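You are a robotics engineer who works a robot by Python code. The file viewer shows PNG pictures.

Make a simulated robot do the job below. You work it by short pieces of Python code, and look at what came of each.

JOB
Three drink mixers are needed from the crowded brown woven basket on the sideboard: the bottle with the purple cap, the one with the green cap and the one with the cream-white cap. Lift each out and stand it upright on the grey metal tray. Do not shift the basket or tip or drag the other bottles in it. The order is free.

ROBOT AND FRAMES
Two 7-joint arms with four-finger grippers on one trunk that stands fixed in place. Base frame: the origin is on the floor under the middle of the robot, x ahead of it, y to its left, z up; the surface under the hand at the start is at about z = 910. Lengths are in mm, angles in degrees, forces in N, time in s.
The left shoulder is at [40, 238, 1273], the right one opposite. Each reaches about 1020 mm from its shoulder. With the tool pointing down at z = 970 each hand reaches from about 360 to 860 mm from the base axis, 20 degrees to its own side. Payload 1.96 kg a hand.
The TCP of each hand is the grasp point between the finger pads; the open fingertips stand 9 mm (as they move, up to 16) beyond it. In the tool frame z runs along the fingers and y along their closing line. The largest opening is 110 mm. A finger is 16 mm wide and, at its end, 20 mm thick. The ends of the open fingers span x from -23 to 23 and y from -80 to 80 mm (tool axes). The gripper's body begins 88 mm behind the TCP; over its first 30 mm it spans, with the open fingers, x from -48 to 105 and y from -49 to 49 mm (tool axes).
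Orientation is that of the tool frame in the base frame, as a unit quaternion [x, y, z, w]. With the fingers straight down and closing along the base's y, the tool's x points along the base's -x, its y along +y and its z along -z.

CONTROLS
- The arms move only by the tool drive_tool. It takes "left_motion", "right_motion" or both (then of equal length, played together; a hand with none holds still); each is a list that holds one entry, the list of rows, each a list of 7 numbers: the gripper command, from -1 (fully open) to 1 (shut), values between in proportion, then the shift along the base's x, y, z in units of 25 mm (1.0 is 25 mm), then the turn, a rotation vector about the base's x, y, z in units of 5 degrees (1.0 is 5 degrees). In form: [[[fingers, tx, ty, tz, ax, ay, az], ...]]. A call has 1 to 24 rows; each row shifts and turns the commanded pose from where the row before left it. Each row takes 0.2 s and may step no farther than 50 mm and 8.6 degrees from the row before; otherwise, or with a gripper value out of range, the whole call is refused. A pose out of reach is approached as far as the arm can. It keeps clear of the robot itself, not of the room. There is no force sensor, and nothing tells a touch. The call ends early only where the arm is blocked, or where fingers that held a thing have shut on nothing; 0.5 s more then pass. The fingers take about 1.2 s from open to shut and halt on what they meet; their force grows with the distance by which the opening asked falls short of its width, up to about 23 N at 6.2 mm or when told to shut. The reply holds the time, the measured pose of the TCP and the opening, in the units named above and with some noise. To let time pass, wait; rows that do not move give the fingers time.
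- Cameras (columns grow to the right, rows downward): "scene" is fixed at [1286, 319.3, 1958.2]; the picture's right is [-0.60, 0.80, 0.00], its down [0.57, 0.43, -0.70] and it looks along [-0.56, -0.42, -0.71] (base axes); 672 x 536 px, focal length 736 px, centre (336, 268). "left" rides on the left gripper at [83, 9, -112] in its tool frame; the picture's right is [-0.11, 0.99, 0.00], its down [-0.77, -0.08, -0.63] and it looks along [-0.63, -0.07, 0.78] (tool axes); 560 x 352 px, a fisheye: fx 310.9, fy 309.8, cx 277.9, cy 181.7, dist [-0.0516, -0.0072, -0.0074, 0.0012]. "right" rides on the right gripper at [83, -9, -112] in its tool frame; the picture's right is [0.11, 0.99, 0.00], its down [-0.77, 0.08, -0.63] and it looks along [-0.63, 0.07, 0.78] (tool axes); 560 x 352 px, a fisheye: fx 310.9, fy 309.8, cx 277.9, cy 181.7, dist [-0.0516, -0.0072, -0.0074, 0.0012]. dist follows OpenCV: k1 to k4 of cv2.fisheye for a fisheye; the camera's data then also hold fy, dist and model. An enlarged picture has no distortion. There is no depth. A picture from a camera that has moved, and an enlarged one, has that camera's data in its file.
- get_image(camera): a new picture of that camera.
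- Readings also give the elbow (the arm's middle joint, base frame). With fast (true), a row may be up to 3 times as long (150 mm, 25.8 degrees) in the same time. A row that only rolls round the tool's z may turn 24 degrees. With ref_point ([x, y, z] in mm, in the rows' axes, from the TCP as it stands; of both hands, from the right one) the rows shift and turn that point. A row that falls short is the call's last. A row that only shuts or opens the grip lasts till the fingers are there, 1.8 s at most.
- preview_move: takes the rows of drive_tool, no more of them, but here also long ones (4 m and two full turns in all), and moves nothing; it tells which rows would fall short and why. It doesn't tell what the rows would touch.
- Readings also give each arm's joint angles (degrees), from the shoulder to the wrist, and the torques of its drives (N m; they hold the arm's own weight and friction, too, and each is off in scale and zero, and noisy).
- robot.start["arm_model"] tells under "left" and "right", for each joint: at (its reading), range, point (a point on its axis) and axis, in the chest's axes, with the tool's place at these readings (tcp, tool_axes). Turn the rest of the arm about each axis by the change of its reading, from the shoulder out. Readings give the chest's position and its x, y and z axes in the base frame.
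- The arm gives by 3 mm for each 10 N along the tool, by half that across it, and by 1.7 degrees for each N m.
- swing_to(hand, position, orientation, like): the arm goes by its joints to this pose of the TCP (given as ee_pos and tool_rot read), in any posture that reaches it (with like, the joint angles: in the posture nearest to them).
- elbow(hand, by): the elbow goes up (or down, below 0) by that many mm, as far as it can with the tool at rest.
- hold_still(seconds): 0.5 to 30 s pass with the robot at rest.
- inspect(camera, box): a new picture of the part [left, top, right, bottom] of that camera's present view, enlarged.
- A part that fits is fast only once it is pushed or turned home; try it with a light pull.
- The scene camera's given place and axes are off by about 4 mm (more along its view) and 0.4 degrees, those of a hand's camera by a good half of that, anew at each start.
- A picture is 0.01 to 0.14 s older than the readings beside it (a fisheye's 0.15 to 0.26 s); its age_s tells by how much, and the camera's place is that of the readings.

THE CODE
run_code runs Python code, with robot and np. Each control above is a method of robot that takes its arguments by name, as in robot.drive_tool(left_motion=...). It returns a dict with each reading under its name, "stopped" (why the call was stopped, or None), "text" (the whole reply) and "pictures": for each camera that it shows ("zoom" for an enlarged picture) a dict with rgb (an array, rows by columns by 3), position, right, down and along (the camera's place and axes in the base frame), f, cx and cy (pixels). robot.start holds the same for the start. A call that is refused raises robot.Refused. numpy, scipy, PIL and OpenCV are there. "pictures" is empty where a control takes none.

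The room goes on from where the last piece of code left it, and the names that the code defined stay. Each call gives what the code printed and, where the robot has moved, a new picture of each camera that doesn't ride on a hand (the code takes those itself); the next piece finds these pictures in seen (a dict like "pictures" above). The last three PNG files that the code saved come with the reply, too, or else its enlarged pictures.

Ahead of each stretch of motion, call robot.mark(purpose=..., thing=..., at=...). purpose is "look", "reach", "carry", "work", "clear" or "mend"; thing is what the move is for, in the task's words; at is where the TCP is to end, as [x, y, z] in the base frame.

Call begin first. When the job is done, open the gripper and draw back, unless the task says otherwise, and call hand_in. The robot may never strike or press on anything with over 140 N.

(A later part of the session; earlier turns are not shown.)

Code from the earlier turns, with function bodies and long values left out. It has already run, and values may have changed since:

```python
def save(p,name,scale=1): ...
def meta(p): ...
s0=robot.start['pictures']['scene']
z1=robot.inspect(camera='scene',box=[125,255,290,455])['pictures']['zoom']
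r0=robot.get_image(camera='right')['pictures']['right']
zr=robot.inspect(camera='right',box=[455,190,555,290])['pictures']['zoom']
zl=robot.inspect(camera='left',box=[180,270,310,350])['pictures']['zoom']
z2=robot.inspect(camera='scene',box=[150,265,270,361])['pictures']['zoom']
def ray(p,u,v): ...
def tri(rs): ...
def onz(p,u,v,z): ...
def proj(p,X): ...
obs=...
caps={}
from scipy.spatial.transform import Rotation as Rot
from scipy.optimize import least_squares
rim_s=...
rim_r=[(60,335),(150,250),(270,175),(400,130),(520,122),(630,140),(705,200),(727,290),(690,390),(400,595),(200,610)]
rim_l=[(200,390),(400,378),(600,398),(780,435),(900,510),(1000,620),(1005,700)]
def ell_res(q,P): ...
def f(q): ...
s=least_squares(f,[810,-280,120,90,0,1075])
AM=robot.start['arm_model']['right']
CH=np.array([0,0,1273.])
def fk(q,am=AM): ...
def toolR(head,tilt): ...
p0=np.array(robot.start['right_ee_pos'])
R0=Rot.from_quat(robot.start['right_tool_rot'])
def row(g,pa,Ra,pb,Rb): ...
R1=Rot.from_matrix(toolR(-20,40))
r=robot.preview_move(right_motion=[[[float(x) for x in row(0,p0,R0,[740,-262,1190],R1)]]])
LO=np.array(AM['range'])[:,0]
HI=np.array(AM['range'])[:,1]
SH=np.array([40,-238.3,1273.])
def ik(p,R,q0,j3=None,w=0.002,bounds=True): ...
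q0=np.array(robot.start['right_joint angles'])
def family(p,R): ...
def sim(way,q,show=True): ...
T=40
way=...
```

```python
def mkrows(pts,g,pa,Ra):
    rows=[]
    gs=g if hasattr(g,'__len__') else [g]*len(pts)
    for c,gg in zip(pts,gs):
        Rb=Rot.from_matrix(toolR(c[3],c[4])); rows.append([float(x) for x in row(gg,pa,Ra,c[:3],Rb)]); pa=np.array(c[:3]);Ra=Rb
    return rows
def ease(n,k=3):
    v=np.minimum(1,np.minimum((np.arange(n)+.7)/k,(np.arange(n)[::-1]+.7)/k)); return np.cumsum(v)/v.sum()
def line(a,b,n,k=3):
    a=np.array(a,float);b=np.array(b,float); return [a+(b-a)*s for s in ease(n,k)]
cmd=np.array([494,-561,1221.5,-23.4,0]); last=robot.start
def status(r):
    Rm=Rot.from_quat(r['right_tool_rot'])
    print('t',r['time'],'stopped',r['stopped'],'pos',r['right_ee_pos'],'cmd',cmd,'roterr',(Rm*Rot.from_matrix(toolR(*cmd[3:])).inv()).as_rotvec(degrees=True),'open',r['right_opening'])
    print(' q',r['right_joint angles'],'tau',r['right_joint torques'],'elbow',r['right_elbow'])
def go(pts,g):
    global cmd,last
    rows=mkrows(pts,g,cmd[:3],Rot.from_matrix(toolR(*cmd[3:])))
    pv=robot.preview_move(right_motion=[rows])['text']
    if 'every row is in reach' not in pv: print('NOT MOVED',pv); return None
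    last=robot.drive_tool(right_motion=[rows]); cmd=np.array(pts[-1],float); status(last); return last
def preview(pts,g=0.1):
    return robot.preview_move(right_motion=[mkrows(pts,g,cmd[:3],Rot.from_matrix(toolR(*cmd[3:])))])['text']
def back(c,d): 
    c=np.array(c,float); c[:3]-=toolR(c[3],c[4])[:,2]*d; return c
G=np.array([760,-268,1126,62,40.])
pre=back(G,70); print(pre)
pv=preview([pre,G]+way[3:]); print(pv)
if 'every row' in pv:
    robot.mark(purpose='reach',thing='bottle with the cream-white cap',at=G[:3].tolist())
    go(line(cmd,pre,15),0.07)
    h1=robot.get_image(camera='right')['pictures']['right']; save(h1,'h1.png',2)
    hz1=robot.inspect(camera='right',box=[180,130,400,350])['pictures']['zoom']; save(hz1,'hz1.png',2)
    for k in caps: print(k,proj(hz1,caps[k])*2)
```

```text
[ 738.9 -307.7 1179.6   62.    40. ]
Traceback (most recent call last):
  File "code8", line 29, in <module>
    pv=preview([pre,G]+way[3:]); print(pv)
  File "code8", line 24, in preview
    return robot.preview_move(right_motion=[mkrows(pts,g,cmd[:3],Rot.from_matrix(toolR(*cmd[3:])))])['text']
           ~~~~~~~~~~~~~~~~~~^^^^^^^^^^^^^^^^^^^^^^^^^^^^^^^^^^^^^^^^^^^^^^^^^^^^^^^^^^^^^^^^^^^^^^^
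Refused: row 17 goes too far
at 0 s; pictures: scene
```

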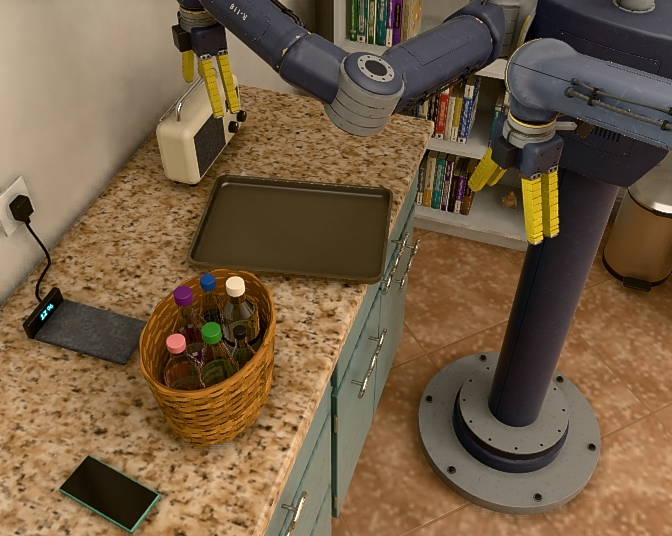

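```python
pv=preview([pre,G]+way[3:16]); print(pv)
if 'every row' in pv:
    robot.mark(purpose='reach',thing='bottle with the cream-white cap',at=G[:3].tolist())
    go(line(cmd,pre,15),0.07)
    h1=robot.get_image(camera='right')['pictures']['right']; save(h1,'h1.png',2)
    hz1=robot.inspect(camera='right',box=[180,130,400,350])['pictures']['zoom']; save(hz1,'hz1.png',2)
    for k in caps: print(k,proj(hz1,caps[k])*2)
```

```text
every row is in reach
t 3.5 stopped None pos [738.4, -309.5, 1184.3] cmd [ 738.9 -307.7 1179.6   62.    40. ] roterr [ 0.1 -0.1  0.2] open 52.0
 q [100.5, -14.7, 95.3, 75.2, 59.2, 142.5, 8.6] tau [31.26, -3.28, -9.52, -4.92, 0.54, 0.87, 0.34] elbow [468.4, -158.9, 1349.5]
purple [[ -86.  -175.4]]
green [[150.4  52. ]]
cream [[485.7 -58.7]]
blue [[ 250.2 -386. ]]
black [[ 412.8 -188.1]]
pink [[-120.3 -227.8]]
at 4 s; pictures: scene, h1.png, hz1.png
```

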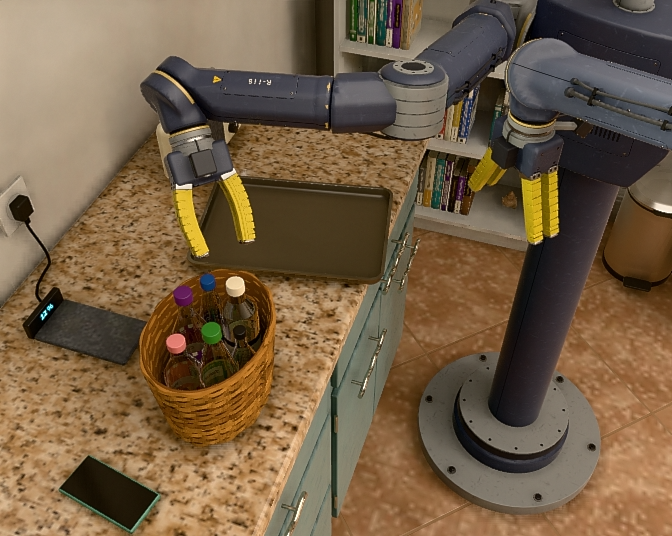

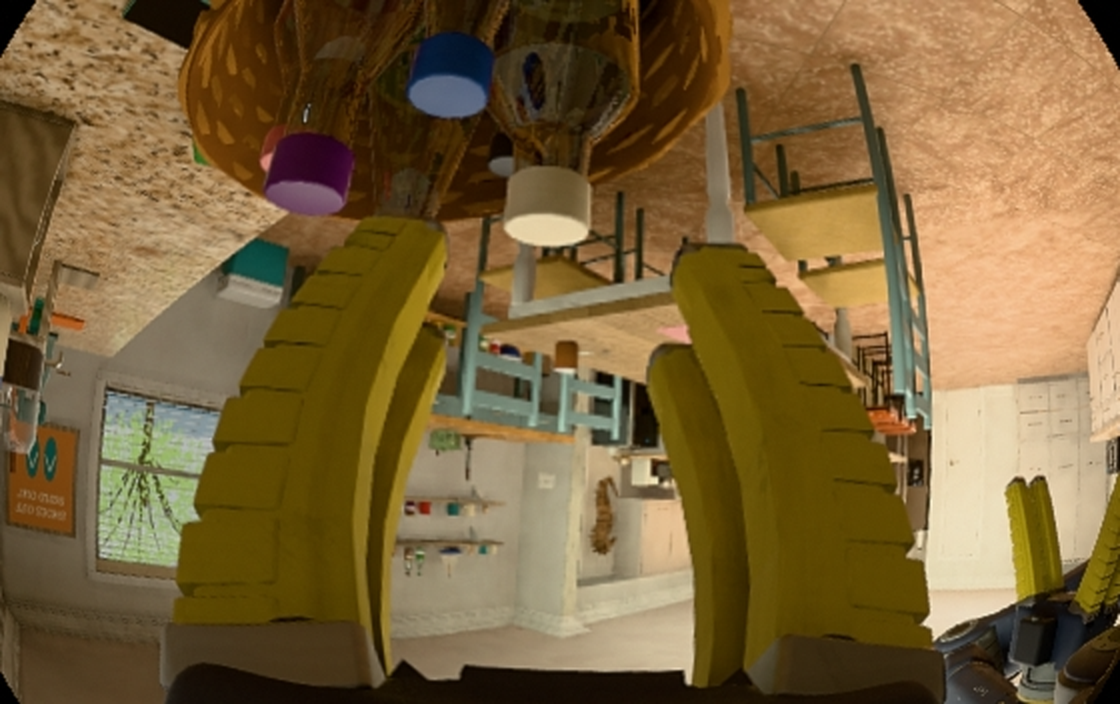

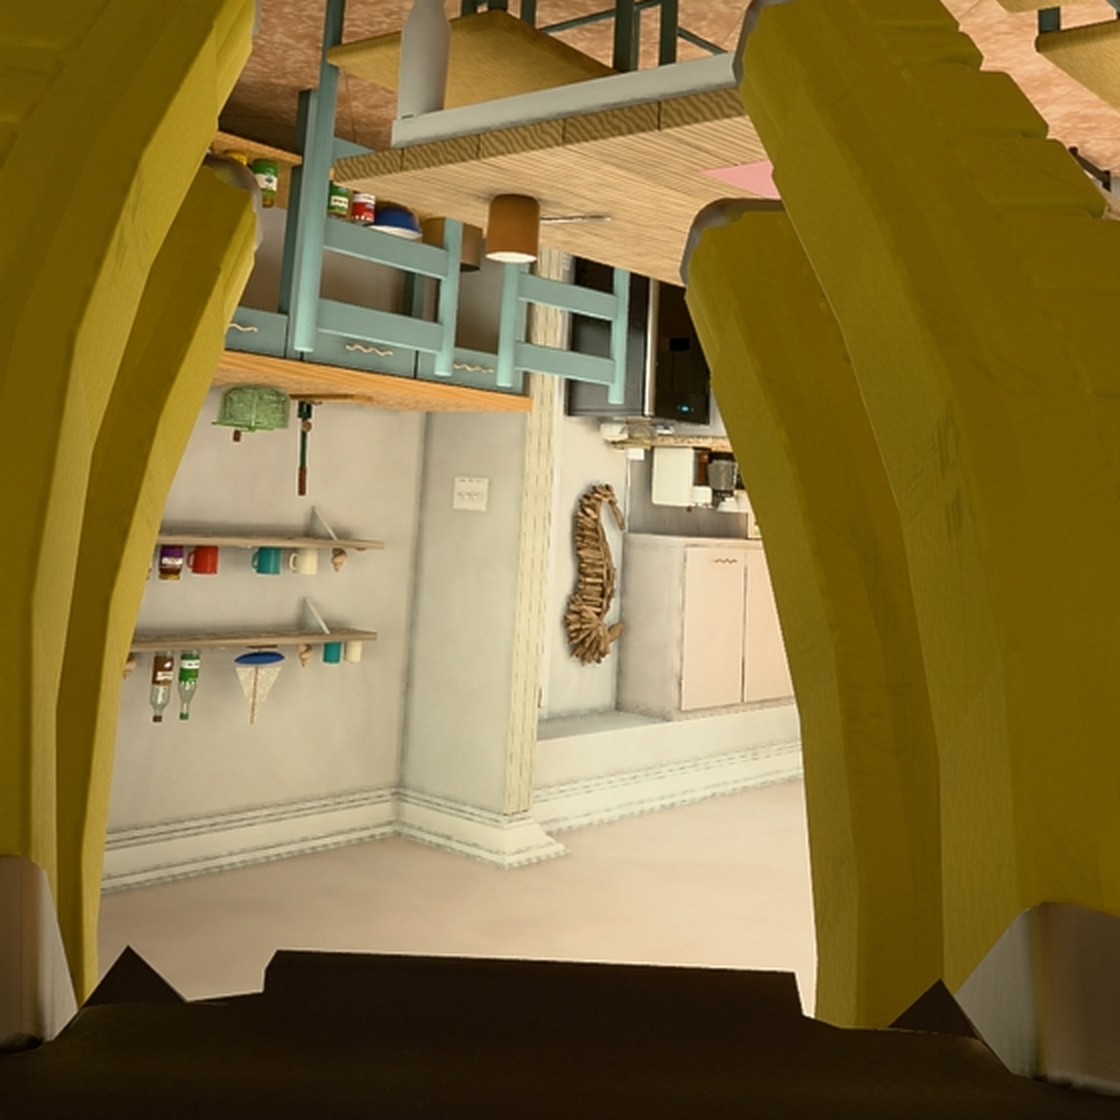

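```python
r=robot.inspect(camera='right',box=[180,0,380,200]); hz1=r['pictures']['zoom']; save(hz1,'hz1.png',2); print(r['text']); print(meta(hz1))
hz1b=robot.inspect(camera='right',box=[110,0,260,130])['pictures']['zoom']; save(hz1b,'hz1b.png',2)
g3=robot.inspect(camera='scene',box=[135,150,295,320])['pictures']['zoom']; save(g3,'g3.png',2)
print(last['text']); print(fk(np.array(last['right_joint angles']))[0])
```

```text
2.28 times; it has an f, cx and cy of its own
{'position': array([ 682.1, -434.8, 1215.8]), 'right': array([-0.9,  0.4, -0.1]), 'down': array([0. , 0.2, 1. ]), 'along': array([ 0.4,  0.9, -0.2]), 'f': 709.3, 'cx': 273.3, 'cy': 513.7, 'age_s': 0.166}
time: 3.5
left_ee_pos: [445.3, 19.7, 1218.8]
left_tool_rot: [0.201, 0.98, -0.001, 0.0]
left_opening: 109.9
left_joint angles: [114.6, 20.8, -91.8, 113.6, -99.5, 105.6, -144.8]
left_joint torques: [27.89, -0.35, 11.11, -4.74, 0.09, 0.02, -0.1]
left_elbow: [425.7, 365.3, 1449.5]
right_ee_pos: [738.4, -309.5, 1184.3]
right_tool_rot: [-0.485, 0.804, 0.177, 0.294]
right_opening: 52.0
right_joint angles: [100.5, -14.7, 95.3, 75.2, 59.2, 142.5, 8.6]
right_joint torques: [31.26, -3.28, -9.52, -4.92, 0.54, 0.87, 0.34]
right_elbow: [468.4, -158.9, 1349.5]
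right joints allow a turn about the tool's z of: [170.0, -210.0]
chest position: [-0.5, 0.2, 1273.4]
chest axes: [[1.0, -0.0001, 0.0], [0.0001, 1.0, 0.0002], [0.0, -0.0002, 1.0]]
[ 737.9 -309.3 1181.9]
at 4 s; pictures: hz1.png, hz1b.png, g3.png
```

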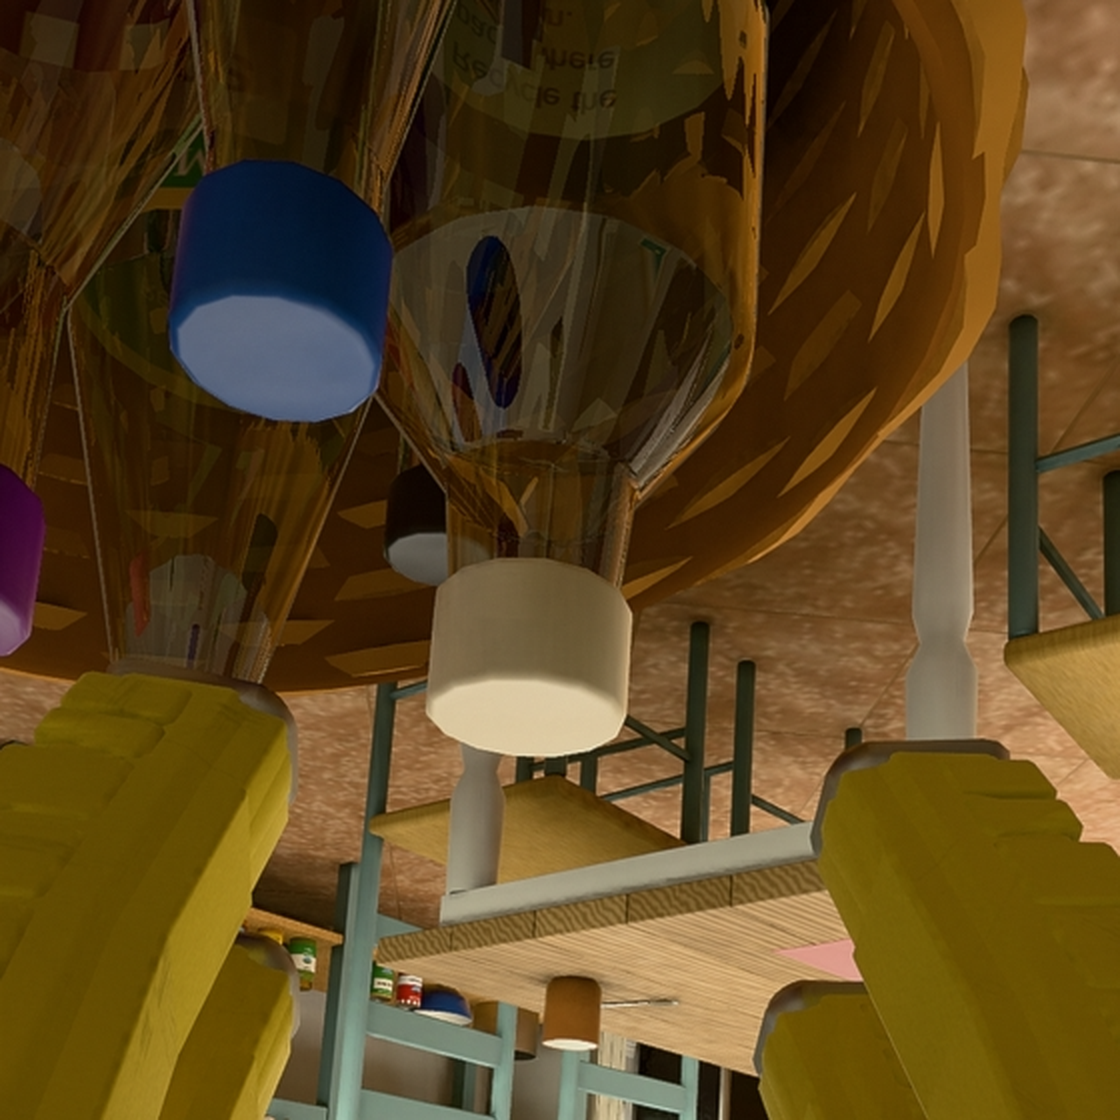

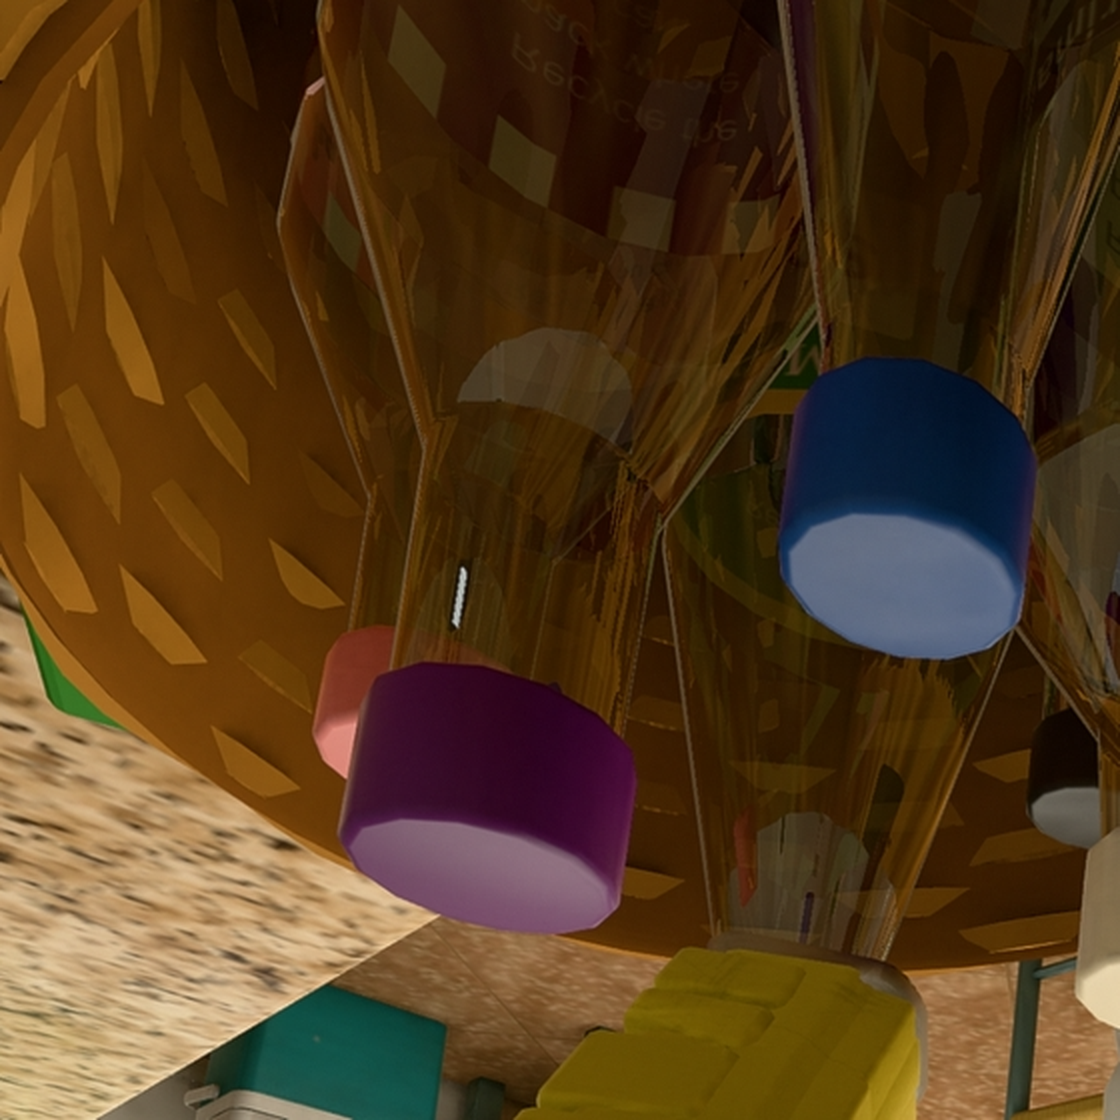

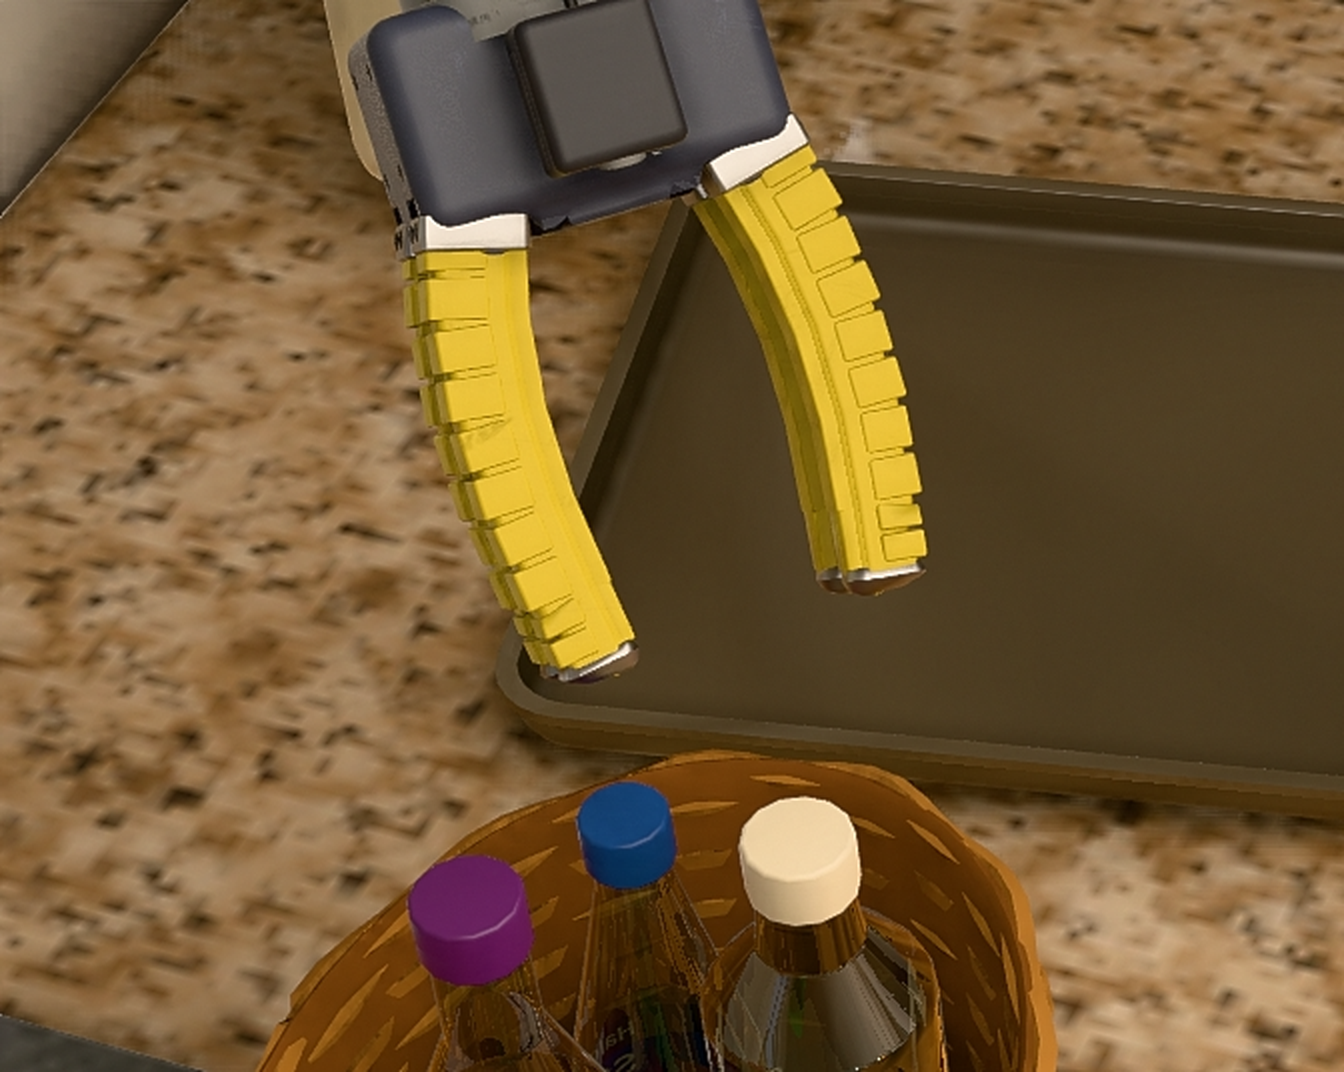

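```python
np.set_printoptions(precision=2,suppress=True)
def camR(p): return np.array([p['right'],p['down'],p['along']]).T
Rs=Rot.from_quat(robot.start['right_tool_rot']).as_matrix()
c_t=Rs.T@(r0['position']-np.array(robot.start['right_ee_pos'])); Rct=Rs.T@camR(r0); print(c_t)
def toolpose(p):
    R=camR(p)@Rct.T; return p['position']-R@c_t,R
for p in (h1,hz1,hz1b): print(p['position'],toolpose(p)[0])
obs['cream'].append((hz1,526,713)); obs['blue']+= [(hz1,275,355)]; obs['purple'].append((hz1b,481,872)); obs['black'].append((hz1,437,559)); obs['pink'].append((hz1b,412,758))
for k,o in obs.items():
    print(k,'all',*tri([ray(p,u/2-.25,v/2-.25) for p,u,v in o]))
    oo=[x for x in o if x[0] is not zl]
    print('   no left',*tri([ray(p,u/2-.25,v/2-.25) for p,u,v in oo]))
    oo=[x for x in oo if x[0] is not z2]
    if len(oo)>1: print('   right only',*tri([ray(p,u/2-.25,v/2-.25) for p,u,v in oo]))
P,R=toolpose(hz1)
def on_ty(p,u,v,y):
    P,R=toolpose(p);o,d=ray(p,u/2,v/2);o=R.T@(o-P);d=R.T@d;return o+d*(y-o[1])/d[1]
for n,u,v,y in [('near L top',290,715,-26),('near L bot',292,805,-26),('near R top',828,778,26),('near R bot',813,855,26),('far L top',293,960,-26),('far L bot',296,1030,-26),('far R top',768,1008,26),('far R bot',756,1070,26)]:
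    print(n,on_ty(hz1,u,v,y))
print('cream width',(627-427)/2/hz1['f']*((caps['cream']-hz1['position'])@hz1['along']))
for x in (-23,23):
  for y in (-26,26): print(x,y,proj(g3,P+R@[x,y,13])*2)
```

```text
[  82.81  -12.48 -112.51]
[ 682.1 -434.8 1215.8] [ 734.81 -309.03 1183.01]
[ 682.1 -434.8 1215.8] [ 734.81 -309.03 1183.01]
[ 682.1 -434.8 1215.8] [ 734.81 -309.03 1183.01]
purple all [ 819.56 -321.28 1136.57] [0.9, 1.9, 2.1]
   no left [ 819.56 -321.28 1136.57] [0.9, 1.9, 2.1]
   right only [ 819.64 -321.77 1136.78] [1.9, 1.9]
green all [ 845.88 -236.98 1134.66] [0.8, 0.8]
   no left [ 845.88 -236.98 1134.66] [0.8, 0.8]
cream all [ 760.98 -267.91 1134.81] [4.7, 2.5, 4.3, 1.9]
   no left [ 758.68 -271.21 1136.36] [2.2, 1.7, 2.5]
   right only [ 761.67 -269.35 1134.73] [1.6, 1.6]
blue all [ 769.87 -321.1  1114.95] [6.3, 3.7, 6.3, 1.1]
   no left [ 765.83 -325.42 1117.29] [1.9, 2.3, 2.6]
   right only [ 770.16 -322.89 1114.34] [2.1, 2.1]
black all [ 797.75 -230.51 1086.49] [3.7, 3.7, 2.6]
   no left [ 796.93 -233.03 1088.63] [2.0, 2.0]
pink all [ 876.12 -286.39 1095.74] [4.2, 4.9, 2.6]
   no left [ 873.78 -289.71 1097.73] [1.4, 1.4]
near L top [ 32.49 -26.   -15.91]
near L bot [ 24.34 -26.   -15.15]
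near R top [11.13 26.   22.49]
near R bot [ 2.65 26.   20.48]
far L top [  9.16 -26.   -15.14]
far L bot [  0.07 -26.   -13.49]
far R top [-20.4   26.    22.32]
far R bot [-28.78  26.    20.47]
cream width 27.66982335611812
-23 -26 [[649.59 669.72]]
-23 26 [[856.61 605.01]]
23 -26 [[618.32 664.79]]
23 26 [[817.99 602.57]]
at 4 s; pictures: none, as the robot has not moved
```

```python
c_t=np.array([83,-9,-112.])
def near_on_ray(p,u,v,X):
    o,d=ray(p,u/2-.25,v/2-.25); return o+d*((X-o)@d)
C={'cream':near_on_ray(hz1,526,713,np.array([760.3,-269.6,1135.3])),
   'blue':near_on_ray(hz1,275,355,np.array([768,-323.5,1115.5])),
   'purple':near_on_ray(hz1b,481,872,np.array([819.6,-321.5,1136.6])),
   'black':near_on_ray(hz1,437,559,np.array([797,-232,1088])),
   'pink':near_on_ray(hz1b,412,758,np.array([875,-288,1097])),
   'green':np.array([846,-237,1135.])}
print(C)
def height_at(p,u,v,c):   # height and radius where the ray passes nearest to the vertical axis at c
    o,d=ray(p,u/2,v/2); t=((c[:2]-o[:2])@d[:2])/(d[:2]@d[:2]); X=o+t*d; return np.array([X[2],np.linalg.norm(X[:2]-c[:2])])
for uv in [(427,705),(627,720),(435,597),(632,610),(446,487),(637,502),(752,365),(378,395)]: print('cream',uv,height_at(hz1,*uv,C['cream']))
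for uv in [(341,838),(620,905),(370,690),(636,765),(422,445),(665,520),(328,135)]: print('purple',uv,height_at(hz1b,*uv,C['purple']))
for uv in [(108,655),(268,670),(70,320),(360,410)]: print('green',uv,height_at(hz1,*uv,C['green']))
RAD={'cream':14,'purple':14,'green':14,'pink':14,'blue':11.7,'black':10.2}
def hand_pts(op):
    pts=[]
    for z in np.linspace(-88,14,35):
        s=(z+88)/102
        yi=21+36*s-(57-op/2)*s**1.8; th=26-6*s
        for sg in(-1,1):
            for x in(-23,-7,7,23):
                for y in np.linspace(yi,yi+th,5): pts.append([x,sg*y,z])
    for x in np.linspace(-48,30,6):
        for y in np.linspace(-49,49,8): pts.append([x,y,-88])
    for x in (65,85,105):
        for y in(-30,-10,10):
            for z in(-95,-120): pts.append([x,y,z])
    return np.array(pts)
def clear(pts,op,names):
    H=hand_pts(op);out={}
    for c in pts:
        W=c[:3]+H@toolR(c[3],c[4]).T
        for k in names:
            dr=np.linalg.norm(W[:,:2]-C[k][:2],axis=1)-RAD[k];dz=W[:,2]-C[k][2]
            d=np.where((dr>0)|(dz>0),np.hypot(np.maximum(dr,0),np.maximum(dz,0)),np.maximum(dr,dz)).min()
            out[k]=round(min(out.get(k,1e9),float(d)),1)
    return out
def grasp(k,head,tilt,z0=5.5,d=21.5):
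    return np.array([*(C[k]-[0,0,d]-toolR(head,tilt)[:,2]*z0),head,tilt])
here=np.array([*toolpose(hz1)[0],62,40]);print(here)
qn=np.array(last['right_joint angles'])
for h,t in [(62,40),(62,30),(62,25),(62,20),(68,25)]:
    G=grasp('cream',h,t);print(G,clear(line(here,G,10),52,C))
    sim([here,G,G+[0,0,195,0,0]],qn)
for k,hs in(('purple',[(10,25),(20,25),(30,25)]),('green',[(15,28),(30,30),(45,33)])):
  for h,t in hs:
    G=grasp(k,h,t);print(k,G,clear(line(back(G,60),G,10),50,[n for n in C if n!='cream']))
    sim([here,G,G+[0,0,195,0,0]],qn)
print([np.linalg.norm(fk(np.array([90,0,0,j,0,0,0.]))[2][5]-SH).round() for j in (2,10,20,30,40)])
```

```text
{'cream': array([ 761.77, -269.68, 1136.62]), 'blue': array([ 769.34, -323.06, 1117.19]), 'purple': array([ 820.42, -321.23, 1138.47]), 'black': array([ 799.07, -233.29, 1087.86]), 'pink': array([ 876.22, -289.58, 1097.07]), 'green': array([ 846., -237., 1135.])}
cream (427, 705) [1137.13   13.5 ]
cream (627, 720) [1136.95   13.97]
cream (435, 597) [1121.19   13.73]
cream (632, 610) [1120.65   13.74]
cream (446, 487) [1104.38   13.57]
cream (637, 502) [1104.12   13.52]
cream (752, 365) [1083.43   28.72]
cream (378, 395) [1092.48   24.22]
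purple (341, 838) [1139.11   12.99]
purple (620, 905) [1138.69   13.93]
purple (370, 690) [1122.49   12.84]
purple (636, 765) [1122.19   13.46]
purple (422, 445) [1093.29   12.2 ]
purple (665, 520) [1091.91   12.71]
purple (328, 135) [1064.15   25.72]
green (108, 655) [1105.63   15.7 ]
green (268, 670) [1102.76   12.99]
green (70, 320) [1042.59   30.33]
green (360, 410) [1046.23   24.99]
[ 737.8  -310.82 1183.52   62.     40.  ]
[ 760.11 -272.8  1119.33   62.     40.  ] {'cream': 11.6, 'blue': 0.6, 'purple': 10.2, 'black': 39.1, 'pink': 57.5, 'green': 33.2}
[ 760.11 -272.8  1119.33   62.     40.  ] q [ 92.42 -17.58  91.06  73.5   71.97 137.8   15.77] elb [ 471.47 -136.23 1290.64] minz 1291 err 0.0
[ 760.11 -272.8  1314.33   62.     40.  ] q [109.22 -14.02  91.86  63.37  54.38 147.91  19.4 ] elb [ 453.29 -163.23 1416.02] minz 1302 err 0.0
[ 760.48 -272.11 1119.88   62.     30.  ] {'cream': 11.6, 'blue': 2.1, 'purple': 9.7, 'black': 35.8, 'pink': 56.1, 'green': 32.1}
[ 760.48 -272.11 1119.88   62.     30.  ] q [ 91.45 -19.06  85.46  70.68  68.63 134.77  21.54] elb [ 468.8  -124.96 1286.49] minz 1286 err 0.0
[ 760.48 -272.11 1314.88   62.     30.  ] q [108.72 -14.4   87.65  57.95  49.97 146.51  23.64] elb [ 453.26 -160.27 1414.5 ] minz 1298 err 0.0
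[ 760.68 -271.73 1120.1    62.     25.  ] {'cream': 11.6, 'blue': 2.4, 'purple': 9.6, 'black': 33.8, 'pink': 55.2, 'green': 31.9}
[ 760.68 -271.73 1120.1    62.     25.  ] q [ 90.96 -19.65  82.88  68.89  66.63 133.51  24.3 ] elb [ 467.64 -120.43 1284.32] minz 1284 err 0.0
[ 760.68 -271.73 1315.1    62.     25.  ] q [108.47 -14.44  85.75  54.88  47.52 146.12  25.63] elb [ 453.46 -159.88 1413.72] minz 1295 err 0.0
[ 760.88 -271.34 1120.28   62.     20.  ] {'cream': 11.6, 'blue': 2.1, 'purple': 9.8, 'black': 32.0, 'pink': 54.5, 'green': 31.8}
[ 760.88 -271.34 1120.28   62.     20.  ] q [ 90.48 -20.13  80.46  66.85  64.42 132.43  27.  ] elb [ 466.64 -116.68 1282.11] minz 1282 err 0.0
[ 760.88 -271.34 1315.28   62.     20.  ] q [108.22 -14.37  83.97  51.54  44.9  145.97  27.52] elb [ 453.81 -160.36 1412.95] minz 1293 err 0.0
[ 760.9  -271.83 1120.1    68.     25.  ] {'cream': 10.7, 'blue': 3.3, 'purple': 8.3, 'black': 32.3, 'pink': 56.7, 'green': 28.4}
[ 760.9  -271.83 1120.1    68.     25.  ] q [ 92.22 -18.27  85.34  65.84  63.77 134.22  18.98] elb [ 470.1  -130.9  1292.42] minz 1292 err 0.0
[ 760.9  -271.83 1315.1    68.     25.  ] q [109.36 -12.66  88.44  51.11  44.68 147.33  20.68] elb [ 453.85 -173.56 1419.39] minz 1303 err 0.0
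purple [ 818.13 -321.63 1121.95   10.     25.  ] {'blue': 18.4, 'purple': 11.0, 'black': 38.4, 'pink': 31.2, 'green': 22.6}
[ 818.13 -321.63 1121.95   10.     25.  ] q [ 83.31 -18.62  66.47  67.4   88.23 112.31  91.43] elb [ 467.63 -125.74 1236.17] minz 1236 err 0.0
[ 818.13 -321.63 1316.95   10.     25.  ] q [100.27 -12.97  64.25  52.87  74.01 125.96  92.29] elb [ 468.3  -167.98 1365.26] minz 1246 err 0.0
purple [ 818.24 -322.02 1121.95   20.     25.  ] {'blue': 12.4, 'purple': 11.0, 'black': 40.9, 'pink': 35.1, 'green': 24.1}
[ 818.24 -322.02 1121.95   20.     25.  ] q [ 84.7  -16.88  68.96  65.23  87.51 115.42  79.93] elb [ 471.63 -139.31 1244.88] minz 1245 err 0.0
[ 818.24 -322.02 1316.95   20.     25.  ] q [101.34 -10.99  66.36  50.14  73.89 128.67  81.84] elb [ 468.96 -183.7  1372.54] minz 1255 err 0.0
purple [ 818.41 -322.39 1121.95   30.     25.  ] {'blue': 7.3, 'purple': 11.0, 'black': 42.2, 'pink': 39.3, 'green': 28.6}
[ 818.41 -322.39 1121.95   30.     25.  ] q [ 86.18 -14.82  71.52  62.    85.95 118.49  69.01] elb [ 475.53 -155.43 1254.48] minz 1254 err 0.0
[ 818.41 -322.39 1316.95   30.     25.  ] q [102.53  -8.5   68.57  45.93  73.3  131.28  72.19] elb [ 469.03 -203.34 1380.73] minz 1264 err 0.0
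green [ 843.51 -237.67 1118.36   15.     28.  ] {'blue': 50.8, 'purple': 9.0, 'black': 20.6, 'pink': 10.1, 'green': 11.0}
[ 843.51 -237.67 1118.36   15.     28.  ] q [ 81.32 -22.9   62.5   64.44  95.02 108.83  96.68] elb [ 456.53  -93.1  1224.88] minz 1225 err 0.0
[ 843.51 -237.67 1313.36   15.     28.  ] q [ 98.32 -17.    60.    50.14  83.17 122.78  98.19] elb [ 464.59 -136.29 1351.81] minz 1234 err 0.0
green [ 843.62 -238.38 1118.26   30.     30.  ] {'blue': 37.1, 'purple': 9.1, 'black': 14.6, 'pink': 5.8, 'green': 11.0}
[ 843.62 -238.38 1118.26   30.     30.  ] q [ 85.64 -21.31  72.63  62.37  93.45 110.02  78.25] elb [ 463.24 -106.91 1250.64] minz 1251 err 0.0
[ 843.62 -238.38 1313.26   30.     30.  ] q [101.36 -15.23  69.27  47.97  81.98 123.05  82.35] elb [ 464.25 -151.91 1370.19] minz 1260 err 0.0
green [ 843.88 -239.12 1118.11   45.     33.  ] {'blue': 28.5, 'purple': 16.8, 'black': 8.3, 'pink': -0.7, 'green': 11.0}
[ 843.88 -239.12 1118.11   45.     33.  ] q [ 87.85 -17.43  78.06  57.5   92.55 115.16  61.13] elb [ 471.83 -136.66 1263.67] minz 1264 err 0.0
[ 843.88 -239.12 1313.11   45.     33.  ] q [102.89 -11.06  74.09  42.32  82.94 126.58  67.68] elb [ 467.26 -184.67 1380.08] minz 1273 err 0.0
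[np.float64(787.0), np.float64(789.0), np.float64(786.0), np.float64(777.0), np.float64(762.0)]
at 4 s; pictures: none, as the robot has not moved
```

```python
for h in (70,80,88,96):
  for t in (20,25):
    G=grasp('cream',h,t,d=20.5);print(G,clear(line(here,G,14),44,C))
G=grasp('cream',85,22,d=20.5)
sim([here,G,G+[0,0,195,0,0]],qn)
```

```text
[ 761.12 -271.45 1121.28   70.     20.  ] {'cream': 6.4, 'blue': 4.2, 'purple': 8.2, 'black': 30.7, 'pink': 60.6, 'green': 29.6}
[ 760.97 -271.86 1121.1    70.     25.  ] {'cream': 6.4, 'blue': 4.7, 'purple': 8.6, 'black': 32.7, 'pink': 60.8, 'green': 29.6}
[ 761.44 -271.53 1121.28   80.     20.  ] {'cream': 4.7, 'blue': 7.2, 'purple': 3.5, 'black': 29.2, 'pink': 60.3, 'green': 27.3}
[ 761.36 -271.97 1121.1    80.     25.  ] {'cream': 4.7, 'blue': 7.0, 'purple': 2.1, 'black': 31.2, 'pink': 60.1, 'green': 27.7}
[ 761.7  -271.56 1121.28   88.     20.  ] {'cream': 3.3, 'blue': 8.5, 'purple': 4.1, 'black': 28.3, 'pink': 57.7, 'green': 25.8}
[ 761.69 -272.   1121.1    88.     25.  ] {'cream': 3.3, 'blue': 8.6, 'purple': 2.2, 'black': 29.3, 'pink': 57.2, 'green': 26.6}
[ 761.96 -271.55 1121.28   96.     20.  ] {'cream': 1.9, 'blue': 9.7, 'purple': 5.7, 'black': 25.9, 'pink': 54.7, 'green': 25.8}
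[ 762.01 -271.99 1121.1    96.     25.  ] {'cream': 1.9, 'blue': 10.0, 'purple': 3.8, 'black': 26.5, 'pink': 54.1, 'green': 26.4}
[ 761.59 -271.73 1121.21   85.     22.  ] q [ 94.95 -14.97  90.44  56.06  54.83 134.47   6.95] elb [ 474.42 -155.98 1310.39] minz 1310 err 0.0
[ 761.59 -271.73 1316.21   85.     22.  ] q [110.8   -7.13  94.25  36.77  35.25 150.83   9.1 ] elb [ 455.13 -216.16 1428.15] minz 1321 err 0.0
at 4 s; pictures: none, as the robot has not moved
```

```python
def bez(P,n,k=3):
    P=np.array(P,float);out=[]
    for s in ease(n,k):
        Q=P.copy()
        while len(Q)>1: Q=Q[:-1]*(1-s)+Q[1:]*s
        out.append(Q[0])
    return out
for h in (82,88,92):
    G=grasp('cream',h,21,d=20.5)
    c1=G+[0,-8,55,0,0];c2=G+[0,0,30,0,0]
    print(G,clear(bez([here,c1,c2,G],20),46,C),clear([G],46,C),clear([G+[0,0,z,0,0] for z in range(0,60,5)],25,C))
```

```text
[ 761.49 -271.63 1121.25   82.     21.  ] {'cream': 9.3, 'blue': 16.9, 'purple': 2.7, 'black': 29.3, 'pink': 59.1, 'green': 26.3} {'cream': 9.3, 'blue': 16.9, 'purple': 2.7, 'black': 29.3, 'pink': 59.1, 'green': 26.3} {'cream': -1.0, 'blue': 14.8, 'purple': 6.1, 'black': 29.3, 'pink': 67.0, 'green': 32.2}
[ 761.7  -271.65 1121.25   88.     21.  ] {'cream': 9.3, 'blue': 20.7, 'purple': 4.3, 'black': 28.7, 'pink': 56.9, 'green': 25.4} {'cream': 9.3, 'blue': 20.7, 'purple': 4.3, 'black': 28.7, 'pink': 56.9, 'green': 25.4} {'cream': -1.0, 'blue': 17.6, 'purple': 6.4, 'black': 28.8, 'pink': 64.4, 'green': 31.3}
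[ 761.84 -271.65 1121.25   92.     21.  ] {'cream': 9.0, 'blue': 23.3, 'purple': 6.6, 'black': 27.5, 'pink': 55.2, 'green': 25.1} {'cream': 9.3, 'blue': 23.3, 'purple': 6.6, 'black': 27.5, 'pink': 55.2, 'green': 25.1} {'cream': -1.0, 'blue': 19.7, 'purple': 7.7, 'black': 27.9, 'pink': 62.5, 'green': 31.1}
at 4 s; pictures: none, as the robot has not moved
```

```python
for h in (55,62,66,70):
  for t in (15,20):
    G=grasp('cream',h,t,d=20.5)
    c1=G+[0,-5,55,0,0];c2=G+[0,0,30,0,0]
    print(G,clear(bez([here,c1,c2,G],20),44,C))
G=grasp('cream',62,18,d=20.5)
sim([here,G,G+[0,0,200,0,0]],qn)
```

```text
[ 760.95 -270.84 1121.43   55.     15.  ] {'cream': 8.3, 'blue': 3.7, 'purple': 13.9, 'black': 32.4, 'pink': 56.5, 'green': 37.3}
[ 760.69 -271.22 1121.28   55.     20.  ] {'cream': 8.1, 'blue': 2.8, 'purple': 14.2, 'black': 34.1, 'pink': 57.1, 'green': 37.2}
[ 761.1  -270.93 1121.43   62.     15.  ] {'cream': 8.4, 'blue': 7.5, 'purple': 12.1, 'black': 30.4, 'pink': 57.9, 'green': 33.2}
[ 760.88 -271.34 1121.28   62.     20.  ] {'cream': 8.2, 'blue': 6.6, 'purple': 11.7, 'black': 32.2, 'pink': 58.5, 'green': 33.1}
[ 761.19 -270.98 1121.43   66.     15.  ] {'cream': 8.5, 'blue': 9.7, 'purple': 10.8, 'black': 29.5, 'pink': 59.2, 'green': 31.2}
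[ 761.   -271.4  1121.28   66.     20.  ] {'cream': 8.3, 'blue': 8.7, 'purple': 11.2, 'black': 31.4, 'pink': 59.8, 'green': 31.1}
[ 761.28 -271.02 1121.43   70.     15.  ] {'cream': 8.5, 'blue': 11.4, 'purple': 8.1, 'black': 28.8, 'pink': 60.5, 'green': 29.7}
[ 761.12 -271.45 1121.28   70.     20.  ] {'cream': 8.3, 'blue': 10.4, 'purple': 8.2, 'black': 30.7, 'pink': 60.6, 'green': 29.6}
[ 760.97 -271.18 1121.35   62.     18.  ] q [ 90.38 -20.27  79.54  65.94  63.37 132.13  28.03] elb [ 466.3  -115.49 1281.89] minz 1282 err 0.0
[ 760.97 -271.18 1321.35   62.     18.  ] q [108.64 -13.94  83.37  49.2   43.34 146.45  28.48] elb [ 453.22 -163.63 1416.43] minz 1293 err 0.0
at 4 s; pictures: none, as the robot has not moved
```

```python
np.set_printoptions(precision=1,suppress=True)
cmd=here.copy()
G=grasp('cream',66,18,d=20.5)
go(bez([cmd,G+[0,-5,55,0,0],G+[0,0,30,0,0],G],10),0.2)
def handshot(name='hz',box=[180,50,380,250]):
    p=robot.inspect(camera='right',box=box)['pictures']['zoom']; save(p,name+'.png',2); print('tcp by cam',toolpose(p)[0]); return p
def sceneshot(X,w=130,name='sz'):
    u,v=proj(s0,X)[0];h=w*.8
    l=min(max(0,u-w/2),672-w);t=min(max(0,v-h/2),536-h)
    p=robot.inspect(camera='scene',box=[int(l),int(t),int(l+w),int(t+h)])['pictures']['zoom']; save(p,name+'.png',2); return p
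hz2=handshot(); sz2=sceneshot(G[:3],170)
```

```text
t 6.0 stopped None pos [761.7, -269.9, 1117.7] cmd [ 761.1 -271.2 1121.3   66.    18. ] roterr [ 0.1 -0.2 -0.1] open 45.6
 q [91.1, -19.9, 81.7, 64.8, 62.6, 131.4, 24.8] tau [33.15, -0.86, -9.8, -2.99, 0.12, 0.44, 0.37] elbow [468.0, -121.3, 1284.3]
tcp by cam [ 760.7 -271.  1118.1]
at 6 s; pictures: scene, hz.png, sz.png
```

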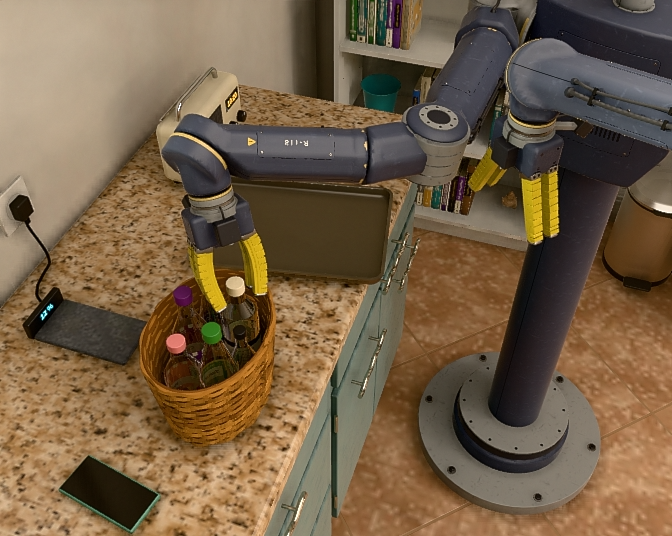

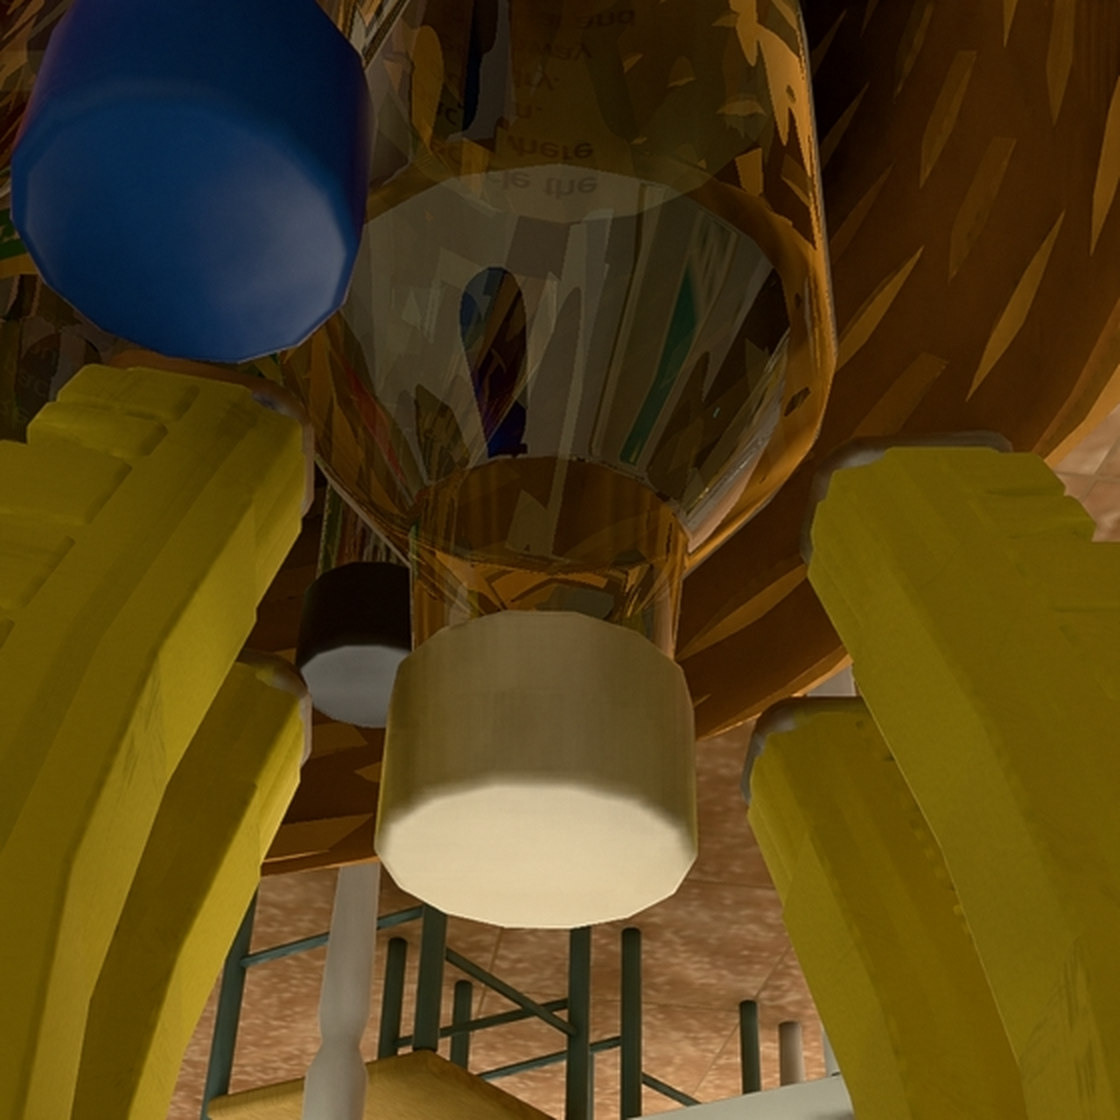

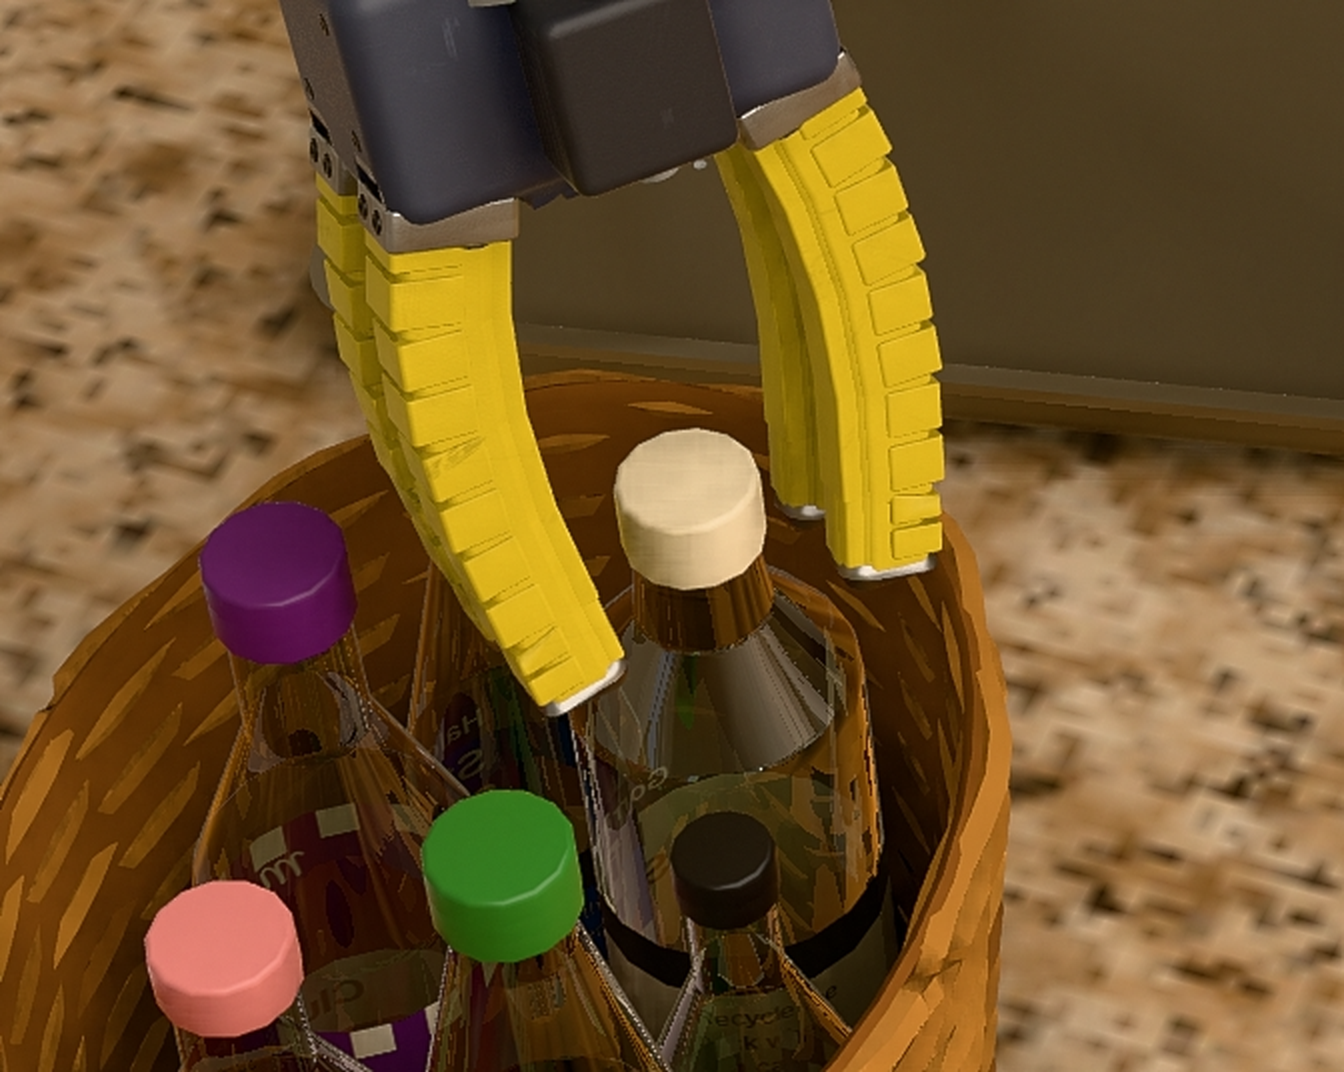

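```python
def cap_by_width(p,u,v,w,D=28):
    o,d=ray(p,u/2-.25,v/2-.25); dep=D*p['f']/(w/2); return o+d*dep/(d@p['along'])
P,R=toolpose(hz2)
X=cap_by_width(hz2,536,850,321);print(X,R.T@(X-P))
X,e=tri([ray(hz2,536/2,850/2),ray(hz1,526/2,713/2)]);print(X,e,R.T@(X-P))
X,e=tri([ray(hz2,536/2,850/2),ray(sz2,689/2,481/2)]);print(X,e,R.T@(X-P),R.T@(X-[0,0,22]-P))
for a,b in [((310,735),(622,668)),((745,775),(842,568)),((805,530),(780,508))]:
    X,e=tri([ray(hz2,a[0]/2,a[1]/2),ray(sz2,b[0]/2,b[1]/2)]);print(X,e,R.T@(X-P))
```

```text
[ 762.1 -267.5 1133.2] [ -8.3   0.1 -13.1]
[ 757.  -280.4 1141.4] [0.6, 0.6] [  2.3  -0.5 -25.2]
[ 758.6 -270.5 1136.1] [2.3, 2.3] [ -5.3   2.  -17.3] [1.6 2.1 3.6]
[ 787.7 -262.8 1114.1] [0.8, 0.8] [-16.3 -21.2   9.7]
[ 745.3 -244.9 1115.7] [2.5, 2.5] [-15.9  24.7   7.7]
[ 734.4 -271.3 1107.2] [2.0, 2.0] [13.8 23.9  6.8]
at 6 s; pictures: none, as the robot has not moved
```

```python
go([cmd],1.0)
hz3=handshot(); sz3=sceneshot(G[:3],170)
```

```text
t 7.2 stopped None pos [761.7, -270.0, 1117.6] cmd [ 761.1 -271.2 1121.3   66.    18. ] roterr [-0.   0.2 -0. ] open 14.9
 q [91.1, -19.8, 81.5, 64.5, 62.3, 131.4, 25.1] tau [32.99, -1.94, -10.29, -2.71, -0.06, 0.43, 0.44] elbow [468.0, -121.3, 1284.3]
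tcp by cam [ 760.4 -271.  1118.8]
at 7 s; pictures: scene, hz.png, sz.png
```

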